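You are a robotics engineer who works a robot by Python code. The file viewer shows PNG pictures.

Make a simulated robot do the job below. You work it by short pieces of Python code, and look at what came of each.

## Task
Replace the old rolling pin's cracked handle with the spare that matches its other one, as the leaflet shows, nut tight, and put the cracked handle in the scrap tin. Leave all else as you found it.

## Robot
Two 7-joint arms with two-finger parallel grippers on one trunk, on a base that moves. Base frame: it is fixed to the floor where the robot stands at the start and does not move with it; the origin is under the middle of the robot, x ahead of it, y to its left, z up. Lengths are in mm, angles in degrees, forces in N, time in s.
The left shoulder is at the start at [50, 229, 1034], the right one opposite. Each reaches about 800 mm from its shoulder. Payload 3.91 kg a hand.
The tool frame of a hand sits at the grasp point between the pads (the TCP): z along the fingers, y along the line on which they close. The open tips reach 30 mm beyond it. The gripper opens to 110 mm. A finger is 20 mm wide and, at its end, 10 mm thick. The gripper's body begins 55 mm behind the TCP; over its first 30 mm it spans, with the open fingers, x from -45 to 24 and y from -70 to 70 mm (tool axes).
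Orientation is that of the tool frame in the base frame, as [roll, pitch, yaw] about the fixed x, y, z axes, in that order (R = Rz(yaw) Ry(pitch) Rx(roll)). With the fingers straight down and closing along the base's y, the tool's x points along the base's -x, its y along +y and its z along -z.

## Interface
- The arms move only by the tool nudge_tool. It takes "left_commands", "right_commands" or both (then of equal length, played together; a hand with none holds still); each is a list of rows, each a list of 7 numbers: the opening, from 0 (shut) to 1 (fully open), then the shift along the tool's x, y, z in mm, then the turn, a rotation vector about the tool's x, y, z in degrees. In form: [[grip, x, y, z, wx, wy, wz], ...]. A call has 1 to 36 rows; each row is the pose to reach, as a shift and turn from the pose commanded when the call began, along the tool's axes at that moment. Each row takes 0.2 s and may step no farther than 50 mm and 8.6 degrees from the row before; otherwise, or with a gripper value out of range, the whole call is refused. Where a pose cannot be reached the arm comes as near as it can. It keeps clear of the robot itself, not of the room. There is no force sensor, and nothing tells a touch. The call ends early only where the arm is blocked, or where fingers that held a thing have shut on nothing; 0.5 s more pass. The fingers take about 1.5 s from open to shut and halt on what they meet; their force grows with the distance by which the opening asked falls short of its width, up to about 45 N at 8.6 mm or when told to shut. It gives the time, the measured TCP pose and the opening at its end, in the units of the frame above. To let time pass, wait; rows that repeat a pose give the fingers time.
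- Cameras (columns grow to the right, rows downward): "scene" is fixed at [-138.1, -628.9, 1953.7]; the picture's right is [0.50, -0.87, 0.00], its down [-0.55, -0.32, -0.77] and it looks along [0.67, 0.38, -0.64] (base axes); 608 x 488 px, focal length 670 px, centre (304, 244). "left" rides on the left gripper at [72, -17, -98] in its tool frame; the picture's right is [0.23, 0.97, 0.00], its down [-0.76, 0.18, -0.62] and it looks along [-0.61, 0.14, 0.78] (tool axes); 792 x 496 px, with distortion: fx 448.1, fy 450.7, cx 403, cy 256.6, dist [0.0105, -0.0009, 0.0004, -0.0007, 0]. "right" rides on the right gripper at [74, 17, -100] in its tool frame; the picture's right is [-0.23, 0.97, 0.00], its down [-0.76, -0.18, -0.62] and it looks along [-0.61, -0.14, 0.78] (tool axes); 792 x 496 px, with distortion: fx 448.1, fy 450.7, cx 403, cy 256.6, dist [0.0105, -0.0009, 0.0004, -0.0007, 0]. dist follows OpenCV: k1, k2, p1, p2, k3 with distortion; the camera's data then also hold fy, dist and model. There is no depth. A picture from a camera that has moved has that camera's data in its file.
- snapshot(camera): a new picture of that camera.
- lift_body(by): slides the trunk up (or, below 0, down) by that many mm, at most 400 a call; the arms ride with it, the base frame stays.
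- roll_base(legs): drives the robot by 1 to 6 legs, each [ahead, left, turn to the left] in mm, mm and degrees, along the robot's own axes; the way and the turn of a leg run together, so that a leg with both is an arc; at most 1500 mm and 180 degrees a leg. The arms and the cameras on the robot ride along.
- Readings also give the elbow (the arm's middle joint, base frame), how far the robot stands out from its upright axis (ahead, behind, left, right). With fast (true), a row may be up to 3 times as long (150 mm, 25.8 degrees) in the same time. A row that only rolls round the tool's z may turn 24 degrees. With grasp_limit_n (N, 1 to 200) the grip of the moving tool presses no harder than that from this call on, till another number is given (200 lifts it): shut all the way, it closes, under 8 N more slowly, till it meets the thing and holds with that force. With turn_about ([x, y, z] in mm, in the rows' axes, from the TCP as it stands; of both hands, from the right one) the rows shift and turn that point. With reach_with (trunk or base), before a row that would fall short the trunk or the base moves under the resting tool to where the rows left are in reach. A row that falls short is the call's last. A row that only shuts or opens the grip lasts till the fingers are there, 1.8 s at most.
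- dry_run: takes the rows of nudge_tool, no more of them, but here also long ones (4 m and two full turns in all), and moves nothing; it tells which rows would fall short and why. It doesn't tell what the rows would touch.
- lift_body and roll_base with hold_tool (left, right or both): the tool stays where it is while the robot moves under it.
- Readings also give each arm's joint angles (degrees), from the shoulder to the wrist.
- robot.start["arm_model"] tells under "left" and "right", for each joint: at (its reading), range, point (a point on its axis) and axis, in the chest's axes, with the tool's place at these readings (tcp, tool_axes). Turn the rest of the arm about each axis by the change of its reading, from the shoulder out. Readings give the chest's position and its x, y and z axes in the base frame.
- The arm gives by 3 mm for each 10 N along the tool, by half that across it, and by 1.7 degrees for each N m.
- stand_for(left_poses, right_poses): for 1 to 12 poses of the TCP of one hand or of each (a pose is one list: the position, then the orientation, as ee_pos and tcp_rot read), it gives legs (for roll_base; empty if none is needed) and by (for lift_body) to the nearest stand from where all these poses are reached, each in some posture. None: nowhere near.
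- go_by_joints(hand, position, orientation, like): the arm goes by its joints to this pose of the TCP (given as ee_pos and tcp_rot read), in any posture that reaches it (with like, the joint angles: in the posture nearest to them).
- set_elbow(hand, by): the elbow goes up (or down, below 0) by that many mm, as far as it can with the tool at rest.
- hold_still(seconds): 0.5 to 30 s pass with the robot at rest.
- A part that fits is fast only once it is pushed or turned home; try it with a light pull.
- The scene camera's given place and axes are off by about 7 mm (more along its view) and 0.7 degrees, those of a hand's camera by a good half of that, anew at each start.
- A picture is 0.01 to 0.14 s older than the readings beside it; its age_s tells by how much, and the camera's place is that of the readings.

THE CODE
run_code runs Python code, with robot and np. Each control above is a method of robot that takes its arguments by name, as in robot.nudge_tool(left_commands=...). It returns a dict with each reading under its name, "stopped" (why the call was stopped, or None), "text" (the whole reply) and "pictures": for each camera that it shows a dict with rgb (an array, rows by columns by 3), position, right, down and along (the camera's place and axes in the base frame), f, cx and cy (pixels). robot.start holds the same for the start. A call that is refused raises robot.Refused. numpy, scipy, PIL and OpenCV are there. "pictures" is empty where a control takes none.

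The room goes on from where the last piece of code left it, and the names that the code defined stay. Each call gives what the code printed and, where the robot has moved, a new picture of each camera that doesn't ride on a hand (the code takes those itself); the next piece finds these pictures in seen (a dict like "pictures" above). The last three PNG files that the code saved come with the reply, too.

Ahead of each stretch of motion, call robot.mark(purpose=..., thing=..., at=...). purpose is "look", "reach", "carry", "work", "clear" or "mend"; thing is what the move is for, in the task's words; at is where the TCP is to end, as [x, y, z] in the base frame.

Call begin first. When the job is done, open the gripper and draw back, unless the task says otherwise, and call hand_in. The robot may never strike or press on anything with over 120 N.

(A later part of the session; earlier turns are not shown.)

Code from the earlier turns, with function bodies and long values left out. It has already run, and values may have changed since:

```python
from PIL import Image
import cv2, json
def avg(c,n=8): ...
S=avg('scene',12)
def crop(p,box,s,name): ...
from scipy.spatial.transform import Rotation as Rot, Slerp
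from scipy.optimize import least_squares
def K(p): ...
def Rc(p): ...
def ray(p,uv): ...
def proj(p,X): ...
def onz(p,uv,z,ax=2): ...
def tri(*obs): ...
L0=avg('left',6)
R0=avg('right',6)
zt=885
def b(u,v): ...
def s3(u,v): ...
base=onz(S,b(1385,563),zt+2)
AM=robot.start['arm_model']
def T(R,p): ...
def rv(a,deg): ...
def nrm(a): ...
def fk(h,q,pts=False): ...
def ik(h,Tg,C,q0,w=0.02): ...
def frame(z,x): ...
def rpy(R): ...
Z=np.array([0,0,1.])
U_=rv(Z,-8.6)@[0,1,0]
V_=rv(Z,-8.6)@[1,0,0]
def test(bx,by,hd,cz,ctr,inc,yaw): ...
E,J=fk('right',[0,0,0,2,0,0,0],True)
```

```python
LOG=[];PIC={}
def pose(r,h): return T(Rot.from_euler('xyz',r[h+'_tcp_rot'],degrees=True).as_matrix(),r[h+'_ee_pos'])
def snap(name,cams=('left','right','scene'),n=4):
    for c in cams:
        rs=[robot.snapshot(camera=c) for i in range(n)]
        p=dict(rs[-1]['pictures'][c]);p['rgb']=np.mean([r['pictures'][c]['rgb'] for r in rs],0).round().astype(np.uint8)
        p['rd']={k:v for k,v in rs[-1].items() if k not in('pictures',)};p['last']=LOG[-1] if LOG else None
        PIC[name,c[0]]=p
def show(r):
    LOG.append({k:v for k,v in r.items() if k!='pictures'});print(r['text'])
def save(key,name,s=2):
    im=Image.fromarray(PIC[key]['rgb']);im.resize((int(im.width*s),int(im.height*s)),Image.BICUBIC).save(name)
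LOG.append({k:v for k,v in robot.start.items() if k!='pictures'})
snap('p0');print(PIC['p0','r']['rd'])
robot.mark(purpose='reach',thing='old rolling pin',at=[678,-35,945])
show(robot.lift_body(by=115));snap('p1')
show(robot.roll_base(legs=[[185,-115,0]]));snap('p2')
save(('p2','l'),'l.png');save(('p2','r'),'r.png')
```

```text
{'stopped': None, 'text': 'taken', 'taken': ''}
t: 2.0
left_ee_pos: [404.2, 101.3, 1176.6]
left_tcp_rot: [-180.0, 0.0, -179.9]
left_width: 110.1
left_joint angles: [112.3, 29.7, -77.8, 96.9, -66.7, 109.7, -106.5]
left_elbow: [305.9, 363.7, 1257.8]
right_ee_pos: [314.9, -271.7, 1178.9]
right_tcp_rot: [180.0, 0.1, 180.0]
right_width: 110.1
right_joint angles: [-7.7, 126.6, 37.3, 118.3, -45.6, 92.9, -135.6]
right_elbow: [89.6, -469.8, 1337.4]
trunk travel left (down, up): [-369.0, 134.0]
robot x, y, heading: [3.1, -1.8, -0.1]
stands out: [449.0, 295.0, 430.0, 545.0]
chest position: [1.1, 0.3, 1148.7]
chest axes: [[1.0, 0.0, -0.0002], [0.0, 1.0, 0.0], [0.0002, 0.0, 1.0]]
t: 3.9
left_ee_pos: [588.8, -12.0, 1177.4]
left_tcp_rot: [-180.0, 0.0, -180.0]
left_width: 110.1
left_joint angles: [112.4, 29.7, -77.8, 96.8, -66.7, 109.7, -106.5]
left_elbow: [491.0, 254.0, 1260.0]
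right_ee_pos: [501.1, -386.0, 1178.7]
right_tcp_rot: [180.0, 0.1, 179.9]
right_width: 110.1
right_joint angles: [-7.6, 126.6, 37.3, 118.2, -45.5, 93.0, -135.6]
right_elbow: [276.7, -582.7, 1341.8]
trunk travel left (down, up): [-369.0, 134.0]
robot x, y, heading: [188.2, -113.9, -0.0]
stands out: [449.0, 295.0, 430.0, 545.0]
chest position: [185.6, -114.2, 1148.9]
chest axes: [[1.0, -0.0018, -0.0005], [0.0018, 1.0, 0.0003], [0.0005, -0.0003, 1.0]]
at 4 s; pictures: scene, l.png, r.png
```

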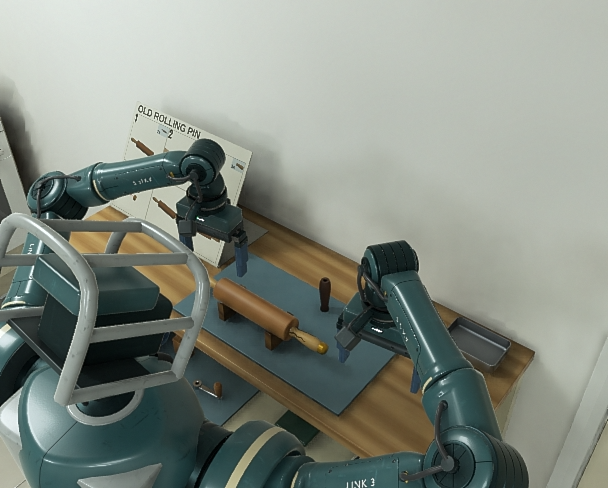

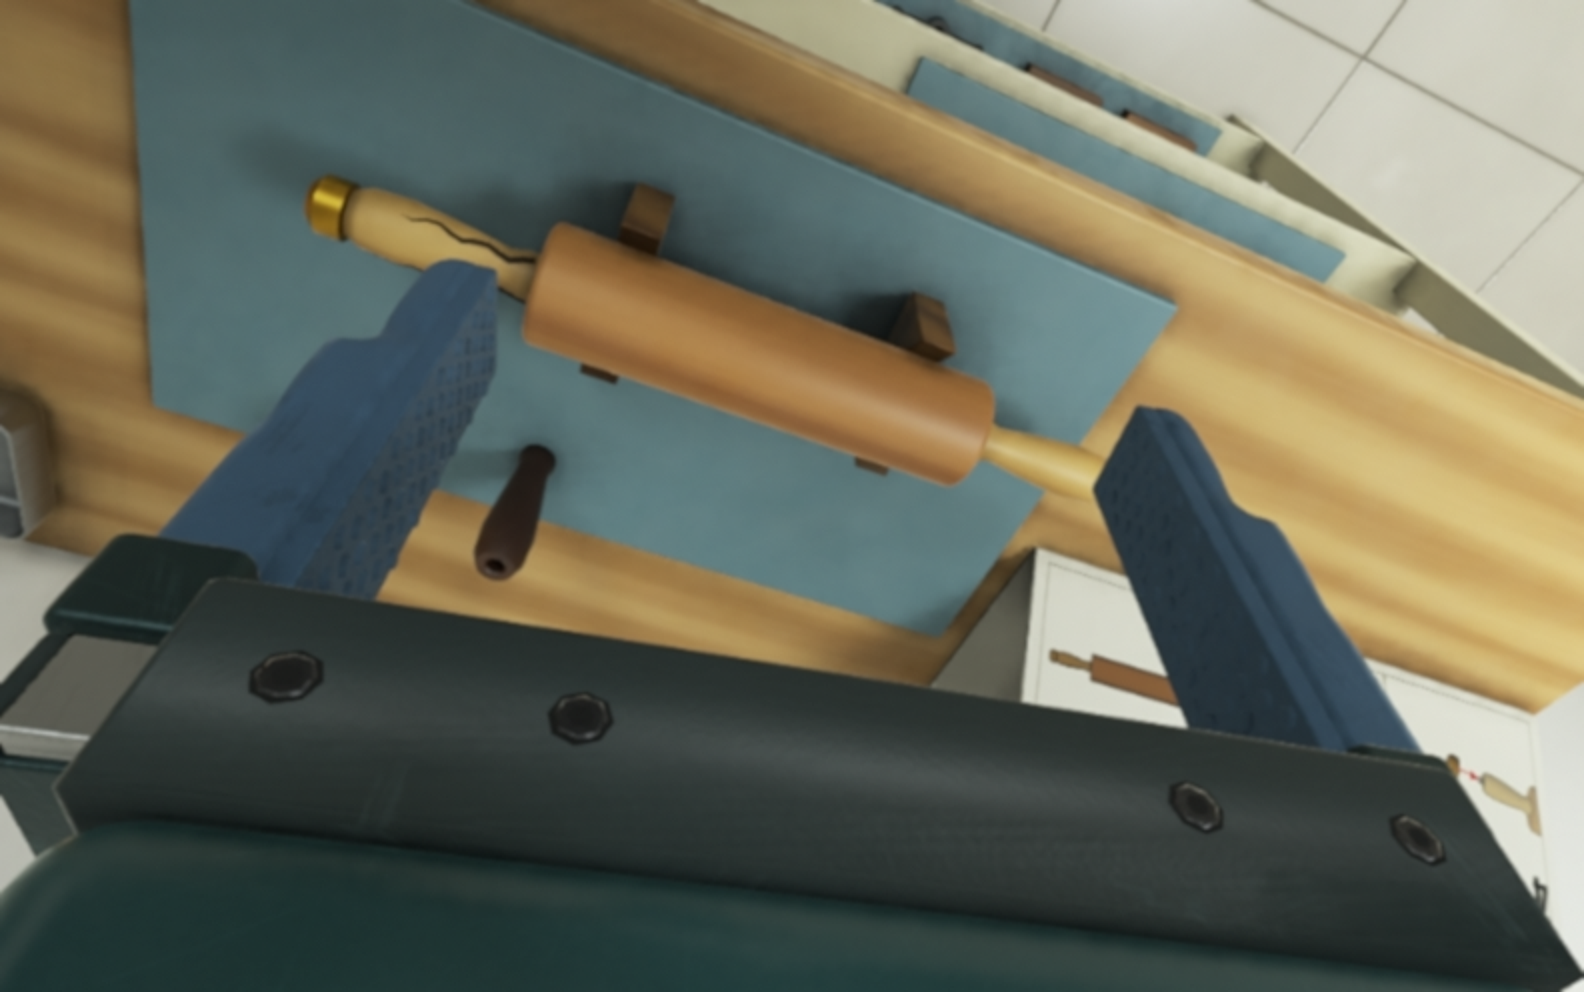

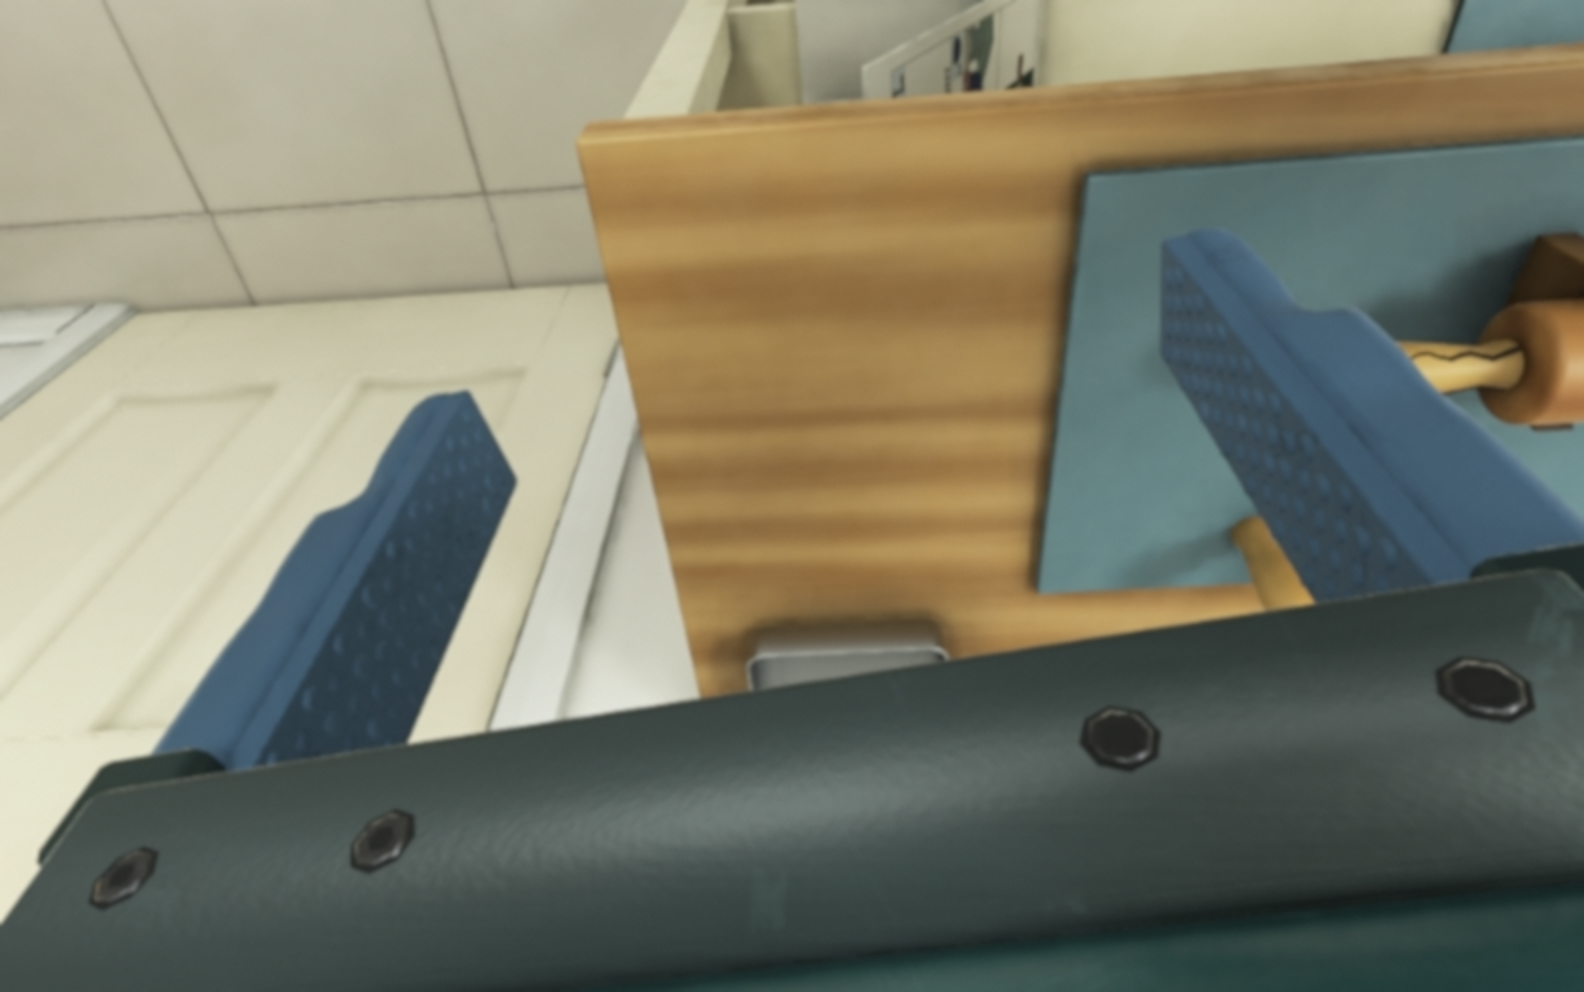

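```python
from PIL import ImageDraw
def Tc(p): return T(Rc(p),p['position'])
MOUNT={}
for h in ('left','right'):
    Ms=[np.linalg.inv(pose(PIC[k,h[0]]['last'],h))@Tc(PIC[k,h[0]]) for k in('p0','p1','p2')]
    print(h,[m[:3,3] for m in Ms],[rpy(m[:3,:3]) for m in Ms])
    MOUNT[h[0]]=T(Rot.from_matrix([m[:3,:3] for m in Ms]).mean().as_matrix(),np.mean([m[:3,3] for m in Ms],0))
def camat(p,M):
    q=dict(p);q.update(position=M[:3,3],right=M[:3,0],down=M[:3,1],along=M[:3,2]);return q
for h in 'lr':
    print(h,proj(camat(PIC['p2',h],MOUNT[h]),[[10,55,30],[-10,55,30],[10,-55,30],[-10,-55,30]]))
def tiles(items,name,half=16,s=10,cols=5):
    n=len(items);W=2*half*s;rows=(n+cols-1)//cols;out=Image.new('RGB',(cols*(W+4),rows*(W+4)),'white')
    for i,(p,uv) in enumerate(items):
        M=np.array([[s,0,W/2-.5-s*uv[0]],[0,s,W/2-.5-s*uv[1]]],float)
        im=Image.fromarray(cv2.warpAffine(p['rgb'],M,(W,W),flags=cv2.INTER_CUBIC));d=ImageDraw.Draw(im);c=W/2
        for a,b_ in((8,30),(-30,-8)): d.line([c+a,c,c+b_,c],fill='red');d.line([c,c+a,c,c+b_],fill='red')
        d.text((3,3),f'{i} {uv[0]:.1f},{uv[1]:.1f}',fill='red');out.paste(im,((i%cols)*(W+4),(i//cols)*(W+4)))
    out.save(name)
def h2(u,v): return (u/2-.5,v/2-.5)
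save(('p1','l'),'l.png');save(('p1','r'),'r.png')
crop(PIC['p2','l'],(135,65,295,175),9,'a.png')
```

```text
left [array([ 72.33, -17.87, -97.3 ]), array([ 72.23, -16.07, -99.6 ]), array([ 72. , -16. , -99.7])] [array([-38.5 ,  -0.14,  76.98]), array([-38.52,  -0.08,  76.88]), array([-38.57,   0.09,  76.89])]
right [array([ 74.53,  16.4 , -99.53]), array([  72.83,   17.7 , -100.23]), array([  75.26,   18.17, -101.23])] [array([-38.39,   0.06, 103.1 ]), array([-38.36,   0.06, 103.15]), array([-38.5 ,  -0.01, 103.13])]
l [[571.4  195.4 ]
 [546.   242.78]
 [229.71 121.9 ]
 [230.29 180.58]]
r [[571.92 127.87]
 [571.81 185.04]
 [236.52 199.6 ]
 [261.44 246.03]]
at 4 s; pictures: l.png, r.png, a.png
```

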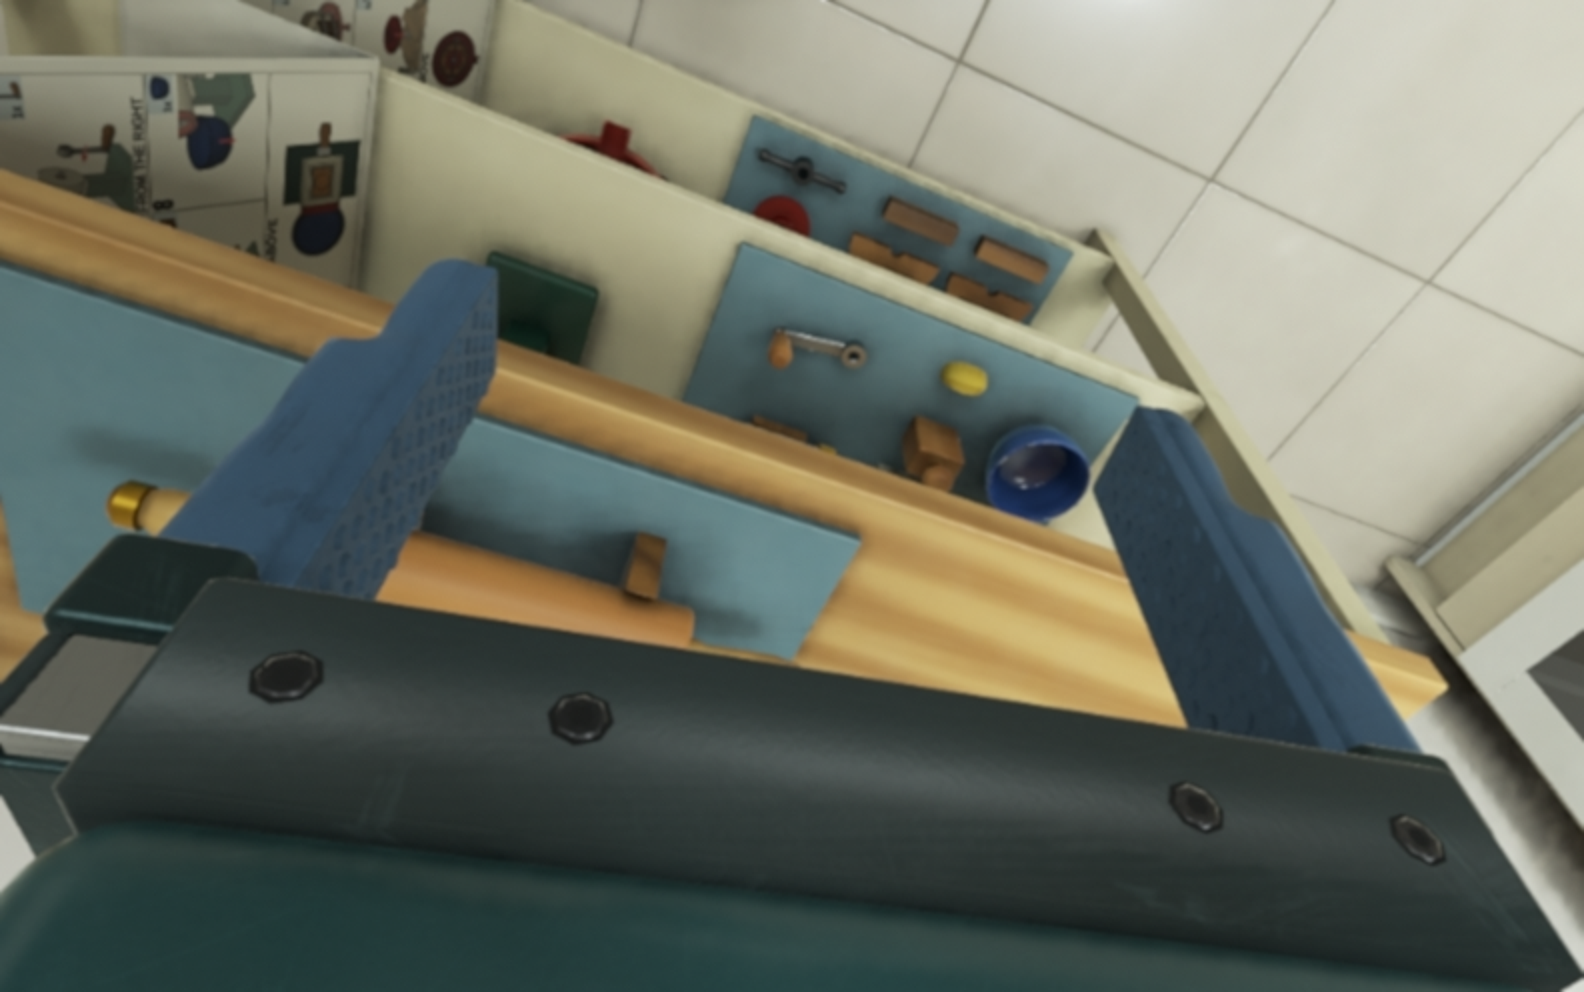

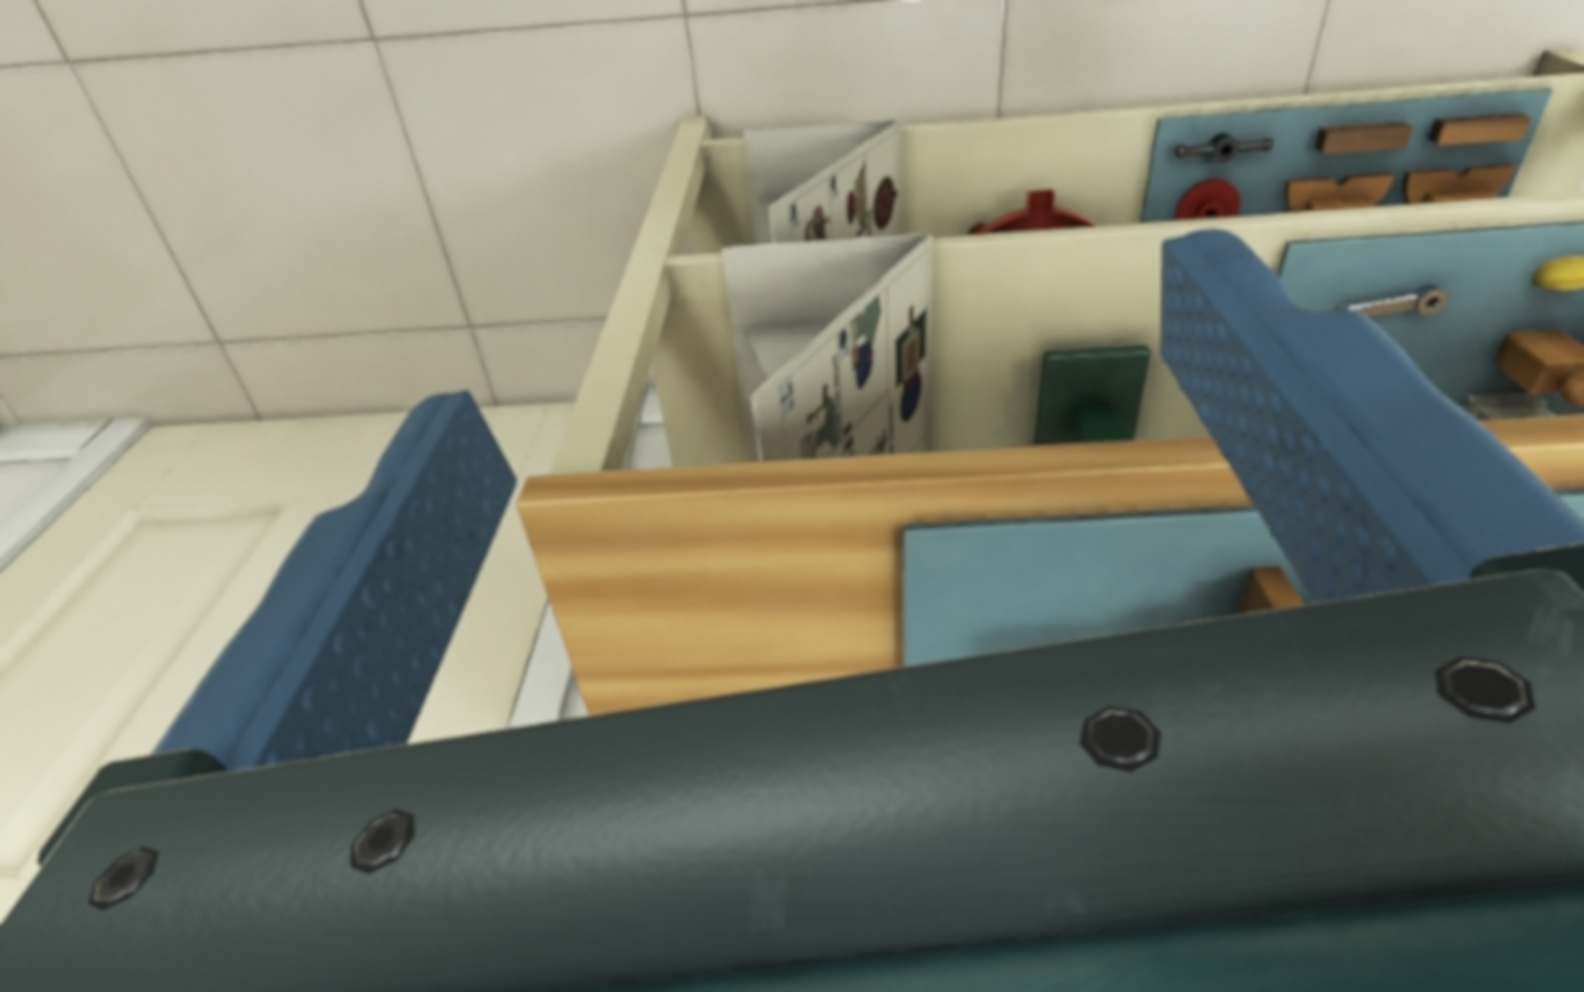

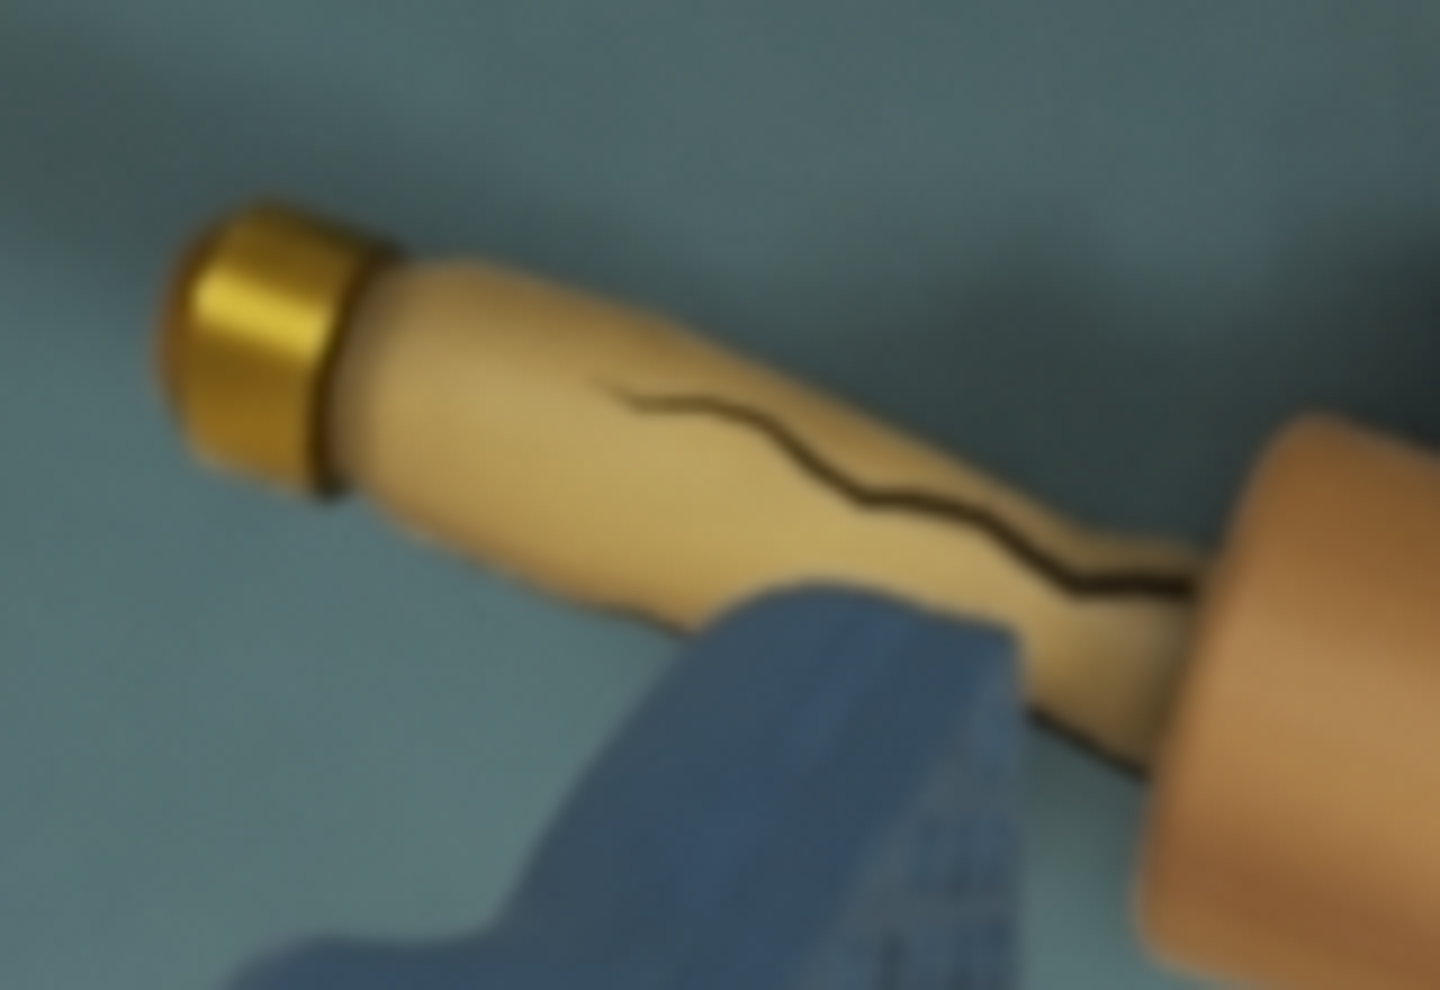

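```python
OBS=[]
def add(k,c,**pts):
    global OBS
    for n,uv in pts.items():
        OBS=[o for o in OBS if o[:3]!=(k,c,n)];OBS.append((k,c,n,tuple(uv)))
add('p0','s',matFL=s3(518,924),matFR=s3(1015,1243),matBR=s3(1226,1019),matBL=s3(743,755),tabFL=s3(143,722),crank=s3(592,1152),wing=s3(652,1436),dark=b(1160,202),leafR=s3(655,801))
add('p0','l',tabFL=(775,415.5),crank=(429,209.5),wing=(400,101.5),f1=(486.5,41),f2=(620.5,104.5),f3=(736.5,156))
add('p0','r',tabFR=(229.5,322.5),crank=(752,180),wing=(630,89),g2=(169,28),g3=(337.5,17.5),g4=(89.5,189),g5=(224.5,181))
add('p1','l',matFL=h2(860,540),tabFL=h2(1447,686),crank=h2(853,355),wing=h2(802,172),f1=h2(960,63),f2=h2(1212,180),f3=h2(1428,282))
add('p1','r',matFR=h2(904,529),tabFR=h2(519,506),crank=h2(1432,301),wing=h2(1224,147),g2=h2(375,40),g3=h2(686,15),g4=h2(219,342),g5=h2(470,326))
add('p2','l',matFL=h2(1177,305),matBR=h2(153,404),matBL=h2(940,637),dark=h2(495,565),f3=h2(1364,57),leafR=h2(1036,547))
add('p2','r',matFR=h2(1088,177),matBR=h2(1038,593),tabFR=h2(578,143),g4=h2(209,212),g5=h2(485,192))
TIP={'l':[([10,55,30],h2(1139,406)),([-10,55,30],h2(1094,488)),([10,-55,30],h2(497,270)),([-10,-55,30],h2(496,370))],
     'r':[([10,55,30],h2(1163,243)),([-10,55,30],h2(1162,355)),([10,-55,30],h2(468,391)),([-10,-55,30],h2(517,481))]}
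MOUNT['l'][:3,3]=[72.2,-16.8,-98.3];MOUNT['r'][:3,3]=[74.1,17.2,-100.2]
HN={'l':'left','r':'right'}
def d6(v): return T(Rot.from_rotvec(np.radians(v[3:6])).as_matrix(),v[:3])
def toolpose(k,c):
    p=PIC[k,c];A=Tc(p)@np.linalg.inv(MOUNT[c]);B=pose(p['last'],HN[c])
    return T(Rot.from_matrix([A[:3,:3],B[:3,:3]]).mean().as_matrix(),(A[:3,3]+B[:3,3])/2)
def fproj(p,M,X):
    Y=(np.atleast_2d(X)-M[:3,3])@M[:3,:3];x=Y[:,0]/Y[:,2];y=Y[:,1]/Y[:,2];k1,k2,p1,p2,_=p.get('dist',np.zeros(5));r2=x*x+y*y;g=1+k1*r2+k2*r2*r2
    return np.c_[p['f']*(x*g+2*p1*x*y+p2*(r2+2*x*x))+p['cx']-.5,p.get('fy',p['f'])*(y*g+p1*(r2+2*y*y)+2*p2*x*y)+p['cy']-.5]
CAL={};PT={};DP={}
def BA(tipw={'l':3,'r':2},verbose=True):
    names=sorted({o[2] for o in OBS});views=sorted({o[:2] for o in OBS if o[1]!='s'});TP={v:toolpose(*v) for v in views}
    names=[n for n in names if sum(o[2]==n for o in OBS)>1];ob=[o for o in OBS if o[2] in names]
    X0=[tri(*[(PIC[o[:2]],o[3]) for o in ob if o[2]==n])[0] for n in names]
    x0=np.r_[np.zeros(18+6*len(views)),np.ravel(X0)];TS=Tc(S)
    def un(x):
        cal={'l':MOUNT['l']@d6(x[:6]),'r':MOUNT['r']@d6(x[6:12]),'s':TS@d6(x[12:18])}
        dp={v:TP[v]@d6(x[18+6*i:24+6*i]) for i,v in enumerate(views)}
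        return cal,dp,dict(zip(names,x[18+6*len(views):].reshape(-1,3)))
    def f(x):
        cal,dp,X=un(x);r=[]
        for k,c,n,uv in ob:
            M=cal['s'] if c=='s' else dp[k,c]@cal[c];r+=list((fproj(PIC[k,c],M,X[n])[0]-uv)/0.6)
        for c in 'lr':
            for P_,uv in TIP[c]: r+=list((fproj(PIC['p2',c],cal[c],np.array(P_,float))[0]-uv)/tipw[c])
        r+=list(x[:12]/np.tile([2.5,2.5,4,.4,.4,.4],2))+list(x[12:18]/[5,5,9,.6,.6,.6])+list(x[18:18+6*len(views)]/np.tile([.55]*3+[.05]*3,len(views)))
        r+=[X[n][2]/1 for n in names if n[0] in 'fg' and n[1].isdigit()]
        m=[X[n][2] for n in names if n.startswith('mat')];r+=list((m-np.mean(m))/.3);r.append((X['tabFL'][2]-X['tabFR'][2])/.7)
        return np.array(r)
    s=least_squares(f,x0,loss='soft_l1',f_scale=2,x_scale='jac');cal,dp,X=un(s.x);CAL.update(cal);PT.update(X);DP.update(dp)
    sd=np.sqrt(np.diag(np.linalg.inv(s.jac.T@s.jac)))
    for i,c in enumerate('lrs'): print(c,s.x[6*i:6*i+6],'sd',sd[6*i:6*i+6],cal[c][:3,3])
    e=s.fun[:2*len(ob)].reshape(-1,2)*.6;print('rms',e.std(),[(o[:3],v.round(1)) for o,v in zip(ob,e) if np.abs(v).max()>1.2]);print('tips',s.fun[2*len(ob):2*len(ob)+2*(len(TIP['l'])+len(TIP['r']))])
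    if verbose: print({n:v.round(1).tolist() for n,v in X.items()})
BA()
tiles([(PIC['p2',c],uv) for c in 'lr' for _,uv in TIP[c]],'a.png',half=24,s=8,cols=4)
```

```text
l [-2.86 -0.96 -8.59 -0.15  0.11 -0.19] sd [0.8  0.75 1.22 0.19 0.2  0.17] [  77.49  -20.96 -104.43]
r [-0.09  0.73  4.58 -0.12 -0.18 -0.15] sd [0.59 0.61 0.8  0.19 0.17 0.15] [ 70.79  16.34 -97.07]
s [-2.59 -1.75 -2.66  0.57 -0.25  0.12] sd [3.9  3.86 4.66 0.17 0.16 0.18] [-140.2  -627.12 1956.75]
rms 12.40146173090153 [(('p1', 'l', 'f3'), array([-0.5, -1.7])), (('p2', 'l', 'f3'), array([109.,  56.]))]
tips [ 0.33 -0.38 -0.27  0.79  0.08 -0.93 -0.14  0.62 -0.16 -0.87 -0.38  1.05 -0.17 -0.74  0.53  0.85]
{'crank': [734.0, 224.3, 498.4], 'dark': [833.0, -112.9, 955.5], 'f1': [547.6, 338.4, -0.0], 'f2': [609.5, 733.2, -0.0], 'f3': [666.7, 1122.4, -0.0], 'g2': [358.7, -851.6, -0.0], 'g3': [423.7, -456.4, 0.0], 'g4': [693.0, -1314.4, -0.0], 'g5': [756.2, -916.0, 0.0], 'leafR': [839.2, 194.0, 854.9], 'matBL': [920.9, 157.2, 863.6], 'matBR': [845.8, -317.1, 863.5], 'matFL': [664.8, 195.7, 863.6], 'matFR': [590.6, -276.9, 863.6], 'tabFL': [705.0, 641.5, 854.8], 'tabFR': [526.5, -498.9, 854.8], 'wing': [684.4, 158.2, 149.7]}
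at 4 s; pictures: a.png
```

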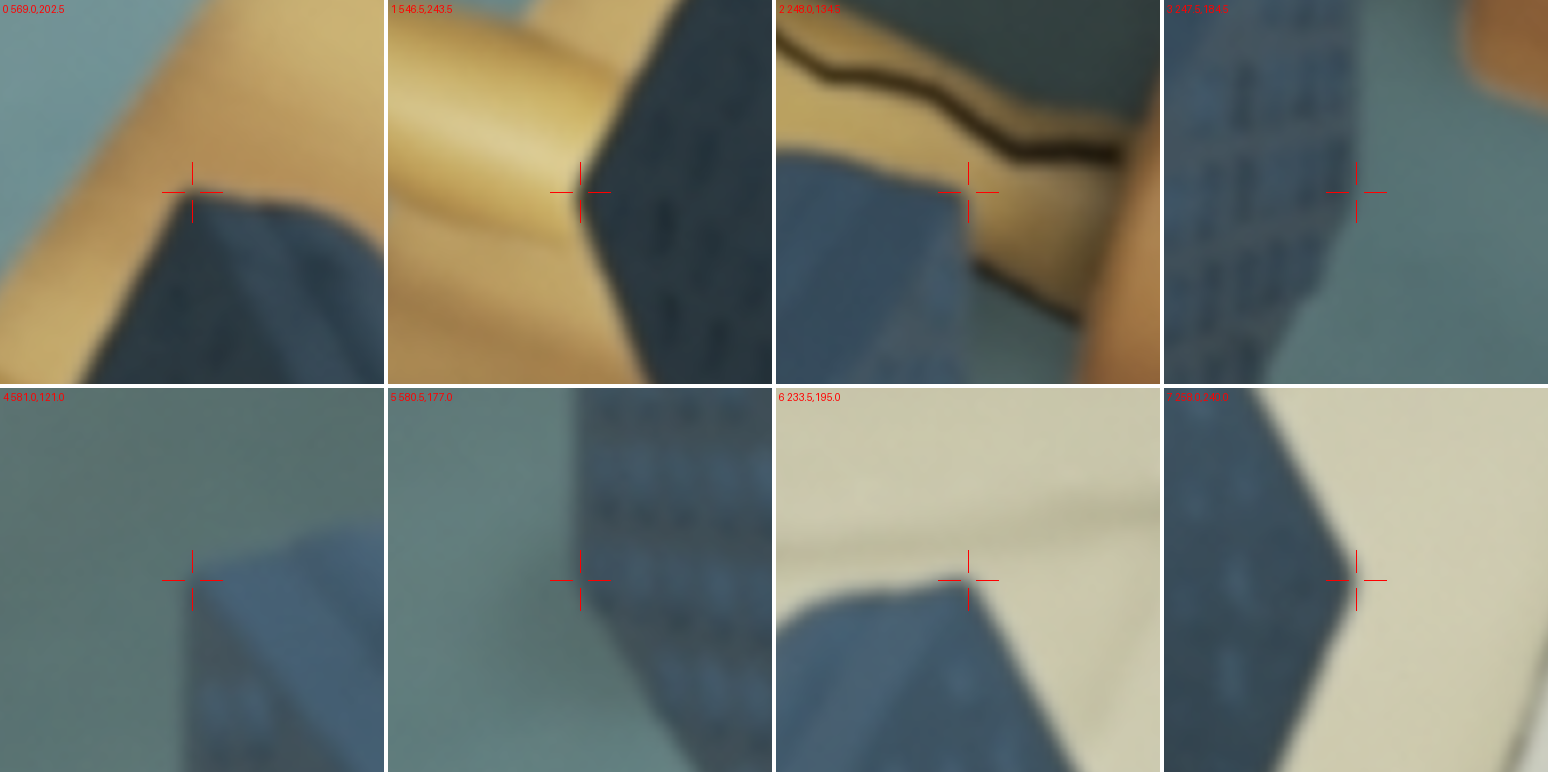

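```python
OBS=[o for o in OBS if o[:3]!=('p2','l','f3')];add('p2','l',f2=h2(1364,57))
for c in 'lr': TIP[c]=[([np.sign(P_[0])*9.3,P_[1],P_[2]],uv) for P_,uv in TIP[c]]
BA(tipw={'l':1.5,'r':1})
def cam(k,c):
    p=PIC[k,c];M=CAL['s'] if c=='s' else DP.get((k,c),None) if False else None
    if M is None: M=(DP[k,c] if (k,c) in DP else toolpose(k,c))@CAL[c]
    q=camat(p,M);q['cx']=p['cx']-.5;q['cy']=p['cy']-.5;return q
cs=cam('p0','s');cl=cam('p2','l');cr=cam('p2','r')
zm=PT['matFL'][2]
print('light base',onz(cs,b(1385,563),zm),onz(cr,h2(1255,538),zm),'dark base',onz(cs,b(1157,435),zm),onz(cl,h2(537,462),zm))
print('nut',tri((cs,b(1143,745)),(cl,h2(332,208)),(cam('p1','l'),h2(133,505))))
print('face',tri((cs,b(892,598)),(cl,h2(545,282))))
crop(PIC['p2','l'],(135,65,575,265),4,'a.png')
```

```text
l [-2.71 -1.01 -8.49 -0.18  0.05 -0.17] sd [0.62 0.58 0.69 0.19 0.19 0.14] [  77.51  -20.81 -104.31]
r [ 0.06  0.69  4.92 -0.15 -0.23 -0.14] sd [0.5  0.49 0.41 0.18 0.16 0.11] [ 70.58  16.44 -96.78]
s [-2.89 -1.71 -3.42  0.57 -0.2   0.13] sd [3.9  3.81 4.52 0.16 0.16 0.16] [-140.87 -627.16 1957.2 ]
rms 0.3445504736756871 []
tips [ 0.14  0.23  0.07  0.5  -0.01 -0.55 -0.34  0.01  0.08 -0.02 -0.29 -0.18  0.25  0.14 -0.06  0.02]
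{'crank': [736.2, 224.9, 496.0], 'dark': [833.2, -113.6, 955.5], 'f1': [548.7, 338.9, -0.0], 'f2': [610.9, 734.1, 0.0], 'f3': [670.7, 1127.5, -0.0], 'g2': [358.9, -852.4, -0.0], 'g3': [424.2, -457.2, 0.0], 'g4': [693.1, -1315.9, -0.0], 'g5': [756.5, -917.3, 0.0], 'leafR': [835.9, 190.4, 858.9], 'matBL': [920.5, 155.8, 863.9], 'matBR': [845.9, -318.1, 863.9], 'matFL': [664.9, 194.8, 863.9], 'matFR': [590.7, -277.4, 863.9], 'tabFL': [705.9, 641.8, 855.0], 'tabFR': [526.6, -499.2, 855.0], 'wing': [686.8, 158.8, 145.6]}
light base [ 821.87 -193.38  863.92] [ 829.83 -188.23  863.92] dark base [ 834.65 -113.53  863.92] [ 837.28 -114.4   863.92]
nut (array([ 685.53, -190.12,  918.14]), [0.2, 0.6, 0.5])
face (array([ 700.1 , -105.62,  914.79]), [0.4, 0.4])
at 4 s; pictures: a.png
```

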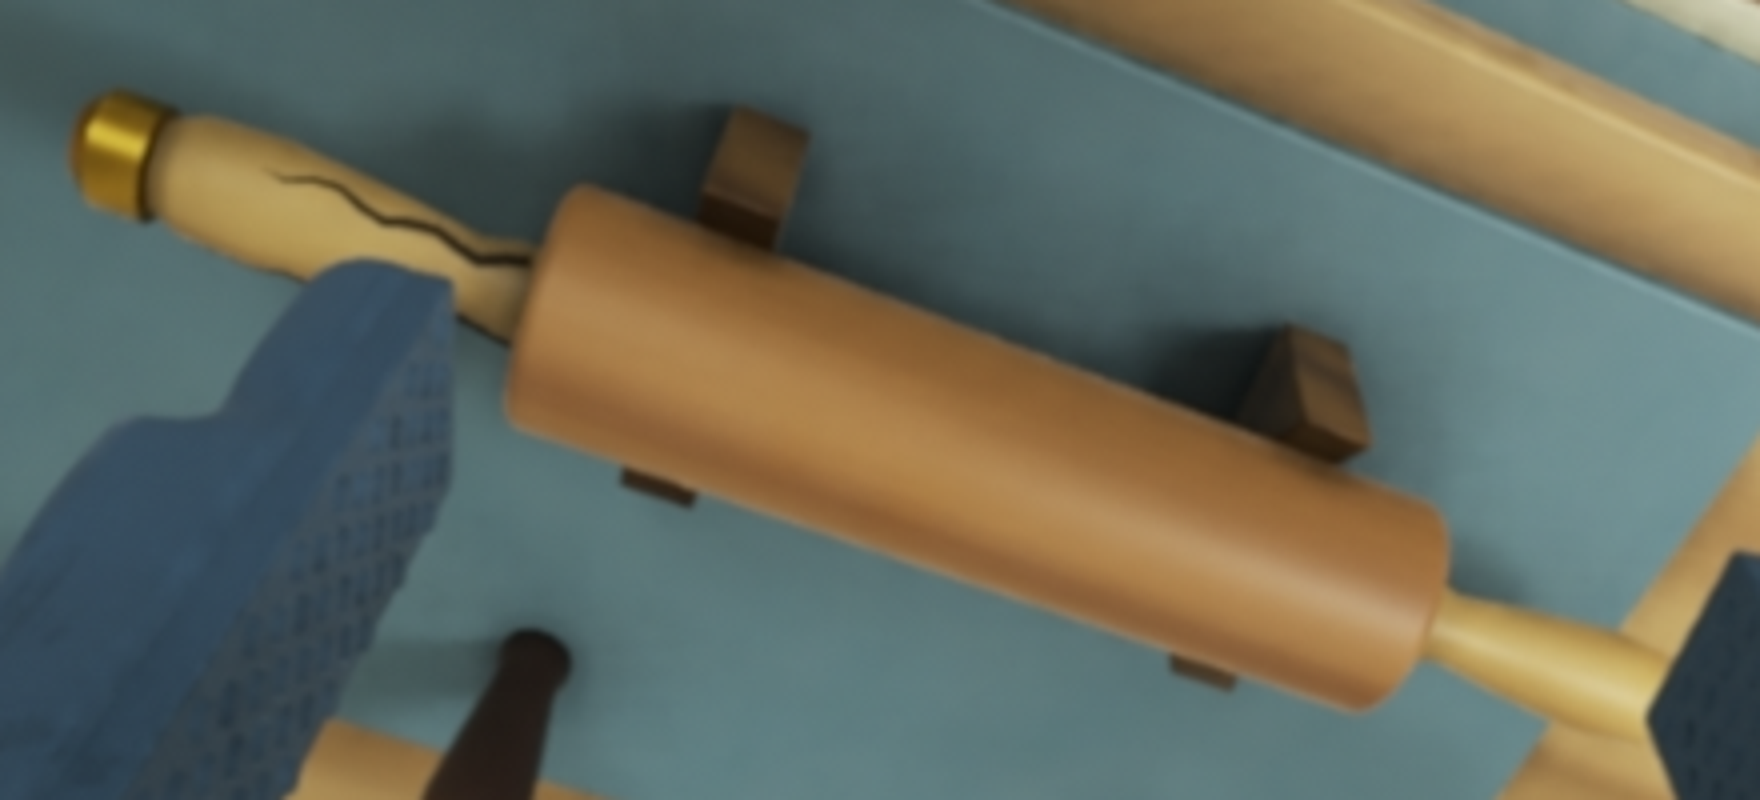

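```python
from scipy.ndimage import map_coordinates, gaussian_filter, gaussian_filter1d
def basis(n):
    e1=nrm(np.cross(n,[0.3,0.2,1] if abs(n[2])<0.9 else [1,0,0]));return e1,np.cross(n,e1)
def pj(c,X):
    q=dict(c);q['cx']=c['cx']+.5;q['cy']=c['cy']+.5;return fproj(q,Tc(c),np.array(X,float))
def circ(P_,n,s,r,m=64):
    e1,e2=basis(n);t=np.linspace(0,2*np.pi,m,endpoint=False);return P_+n*s+r*(np.outer(np.cos(t),e1)+np.outer(np.sin(t),e2))
def contour(c,prof,P_,n,ss=4):
    H_,W_=c['rgb'].shape[:2];m=np.zeros((H_*ss,W_*ss),np.uint8);cs_=[pj(c,circ(P_,n,s,max(r,.01))) for s,r in prof]
    for a,b_ in zip(cs_[:-1],cs_[1:]):
        cv2.fillConvexPoly(m,cv2.convexHull((((np.r_[a,b_]+.5)*ss-.5)*16).round().astype(np.int32)),1,shift=4)
    k=max(cv2.findContours(m,cv2.RETR_EXTERNAL,cv2.CHAIN_APPROX_NONE)[0],key=len)[:,0].astype(float)
    k=gaussian_filter1d(k,3,axis=0,mode='wrap');t=np.roll(k,-3,0)-np.roll(k,3,0);t/=np.linalg.norm(t,axis=1)[:,None]+1e-9
    return (k+.5)/ss-.5,np.c_[-t[:,1],t[:,0]]
def rays(c,uv):
    x=cv2.undistortPoints(np.array(uv,float).reshape(-1,1,2),K(c),np.array(c.get('dist',np.zeros(5)),float))[:,0]
    d=np.c_[x,np.ones(len(x))]@Rc(c).T;return np.array(c['position']),d/np.linalg.norm(d,axis=1)[:,None]
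def raysdf(o,d,prof,P_,n):
    pr=np.array(prof,float);w=o-P_;dn=d@n;dp=d-np.outer(dn,n);wp=w-n*(w@n);t0=-(dp@wp)/(dp*dp).sum(1)
    A=np.r_[[[pr[0,0],0]],pr];B=np.r_[pr,[[pr[-1,0],0]]];AB=B-A;L2=(AB*AB).sum(1)+1e-12
    for span in (40,3,.25):
        t=t0[:,None]+np.linspace(-span,span,29);s=w@n+t*dn[:,None];rho=np.linalg.norm(wp+t[...,None]*dp[:,None],axis=2)
        Q=np.stack([s,rho],-1)[:,:,None]-A;h=np.clip((Q*AB).sum(-1)/L2,0,1);D=np.linalg.norm(Q-h[...,None]*AB,axis=-1).min(-1)
        D*=np.where((s>pr[0,0])&(s<pr[-1,0])&(rho<np.interp(s,pr[:,0],pr[:,1])),-1,1);j=D.argmin(1);I=np.arange(len(d));t0=t[I,j]
    return D[I,j],s[I,j],t0
def edges(c,k,nn,w,thr=4):
    im=c['rgb'].astype(float);ts=np.arange(-w-1,w+1.01,.25);Q=k[:,None]+ts[None,:,None]*nn[:,None]
    v=np.stack([map_coordinates(im[...,i],[Q[...,1],Q[...,0]],order=1,mode='nearest') for i in range(3)],-1)
    g=gaussian_filter1d(v,2.5,axis=1,order=1)*4;gm=g.mean(-1,keepdims=True);g=np.linalg.norm(g-.5*gm,axis=-1)
    j=(g*np.exp(-(ts/(1.6*w))**2))[:,4:-4].argmax(1)+4;I=np.arange(len(k))
    for _ in range(3): j=np.clip(j+(g[I,j+1]>g[I,j])-1*(g[I,j-1]>g[I,j]),1,len(ts)-2)
    a,b_,c_=g[I,j-1],g[I,j],g[I,j+1];ok=(b_>=a)&(b_>=c_)&(b_>thr);off=ts[j]+.25*.5*(a-c_)/(a-2*b_+c_-1e-9)
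    H_,W_=im.shape[:2];ok&=(k[:,0]>3)&(k[:,0]<W_-4)&(k[:,1]>3)&(k[:,1]<H_-4)
    return k+off[:,None]*nn,ok
def sfit(views,model,x0,sig,ws=(5,3,2,1.5),step=8,thr=3):
    # views: (cam, keep(uv,s)); model(x)->prof,P,n
    x=np.array(x0,float);x0=x.copy();sig=np.array(sig,float)
    for w in ws:
        E=[]
        for c,keep in views:
            k,nn=contour(c,*model(x));k=k[::step];nn=nn[::step];e,ok=edges(c,k,nn,w,thr)
            s=raysdf(*rays(c,k),*model(x))[1]
            if keep: ok&=keep(k,s)
            E.append(e[ok])
        RR=[rays(c,e) for (c,_),e in zip(views,E)]
        def f(x):
            m=model(x);r=[]
            for (c,_),(o,d) in zip(views,RR):
                D,s,t=raysdf(o,d,*m);r.append(D/t*c['f']/0.4)
            return np.r_[np.concatenate(r),(x-x0)/sig]
        def J(x):
            f0=f(x);return np.array([(f(x+.02*e)-f0)/.02 for e in np.eye(len(x))]).T
        r=least_squares(f,x,jac=J,loss='cauchy',f_scale=max(1,w/2),max_nfev=15);x=r.x
    sd=np.sqrt(np.diag(np.linalg.pinv(r.jac.T@r.jac)));print('n',[len(e) for e in E],'med px',np.median(np.abs(r.fun[:-len(x)]))*.4)
    return x,sd,E
def overlay(c,ms,name=None,E=None,box=None,s=None,rings=()):
    ks=[contour(c,*m)[0] for m in ms]
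    if box is None:
        al=np.concatenate(ks);box=np.r_[al.min(0)-15,al.max(0)+15].astype(int);box=np.clip(box,0,[c['rgb'].shape[1],c['rgb'].shape[0]]*2)
    if s is None: s=min(12,1500/(box[2]-box[0]),1100/(box[3]-box[1]))
    im=Image.fromarray(c['rgb']).crop(tuple(box));im=im.resize((int(im.width*s),int(im.height*s)),Image.BICUBIC);d=ImageDraw.Draw(im)
    tr=lambda k:(k+.5-np.array(box[:2]))*s
    for k in ks:
        for p in tr(k)[::5]: d.ellipse([p[0]-1,p[1]-1,p[0]+1,p[1]+1],fill='red')
    for rg in rings:
        for p in tr(pj(c,circ(*rg))): d.ellipse([p[0]-1,p[1]-1,p[0]+1,p[1]+1],fill='cyan')
    if E is not None:
        for p in tr(E): d.ellipse([p[0]-1.5,p[1]-1.5,p[0]+1.5,p[1]+1.5],fill='lime')
    if name: im.save(name)
    return im
def notin(*polys):
    def k(uv,s=None): return np.array([all(cv2.pointPolygonTest(np.float32(p),(float(a),float(b_)),True)<-3 for p in polys) for a,b_ in uv])
    return k
LG=[np.array([(160,535),(325,340),(380,332),(430,262),(500,265),(498,375),(380,600),(1185,728),(1092,488),(1138,402),(1190,415),(1280,520),(1420,750),(1584,970),(1584,992),(0,992),(0,690),(120,535)])/2]
RG=[np.array([(0,992),(40,850),(155,750),(315,515),(365,490),(415,400),(470,388),(520,482),(410,742),(1312,600),(1160,358),(1160,240),(1230,228),(1300,305),(1360,308),(1584,520),(1584,992)])/2]
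def dirv(az,el): az,el=np.radians([az,el]);return np.array([np.cos(el)*np.cos(az),np.cos(el)*np.sin(az),np.sin(el)])
HS=[2,7,13,28,45,57,68,74,80]
def pinmodel(x):
    L,R,sn,rn,ln,dm=x[5:11];hr=x[11:20]
    prof=[(-L-s,r) for s,r in zip(HS[::-1],hr[::-1])]+[(-L-.01,hr[0]),(-L,R-3),(-L+3,R),(-3,R),(0,R-3),(.01,hr[0])]+[(s*sn/80,r) for s,r in zip(HS,hr)]+[(sn+.01,rn-1),(sn+1,rn),(sn+ln,rn),(sn+ln+dm*.7,rn*.65),(sn+ln+dm,2)]
    return prof,x[:3],dirv(x[3],x[4])
x0=[700,-105,917,-98.9,0,190,25,80,11.5,12,5,10,10,9,11,12.5,13,12.5,12,10]
lg=notin(*LG);rg_=notin(*RG)
vs=[(cl,lambda k,s:lg(k)&(s>-192)),(cam('p1','l'),lambda k,s:lg(k)&(s>-192)),(cr,rg_),(cs,lambda k,s:s>-192)]
x,sd,E=sfit(vs,pinmodel,x0,[10,10,10,3,1,20,5,10,3,3,3]+[3]*9,ws=(7,4,2,1.5));print(x,sd);XP=x
overlay(cl,[pinmodel(x)],'a.png',E[0]);overlay(cs,[pinmodel(x)],'b.png',E[3])
```

```text
n [322, 97, 79, 120] med px 0.21723056012105443
[ 698.49 -107.39  917.39  -98.76   -0.37  193.84   27.02   76.36   11.78   11.32    5.82   11.1    11.33    1.54   11.     12.74   13.27   12.91   12.37
   10.06] [0.13 0.14 0.2  0.08 0.12 0.35 0.03 0.55 0.11 0.66 0.6  0.49 0.44 0.46 0.2  0.22 0.33 0.39 0.41 0.49]
at 4 s; pictures: a.png, b.png
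```

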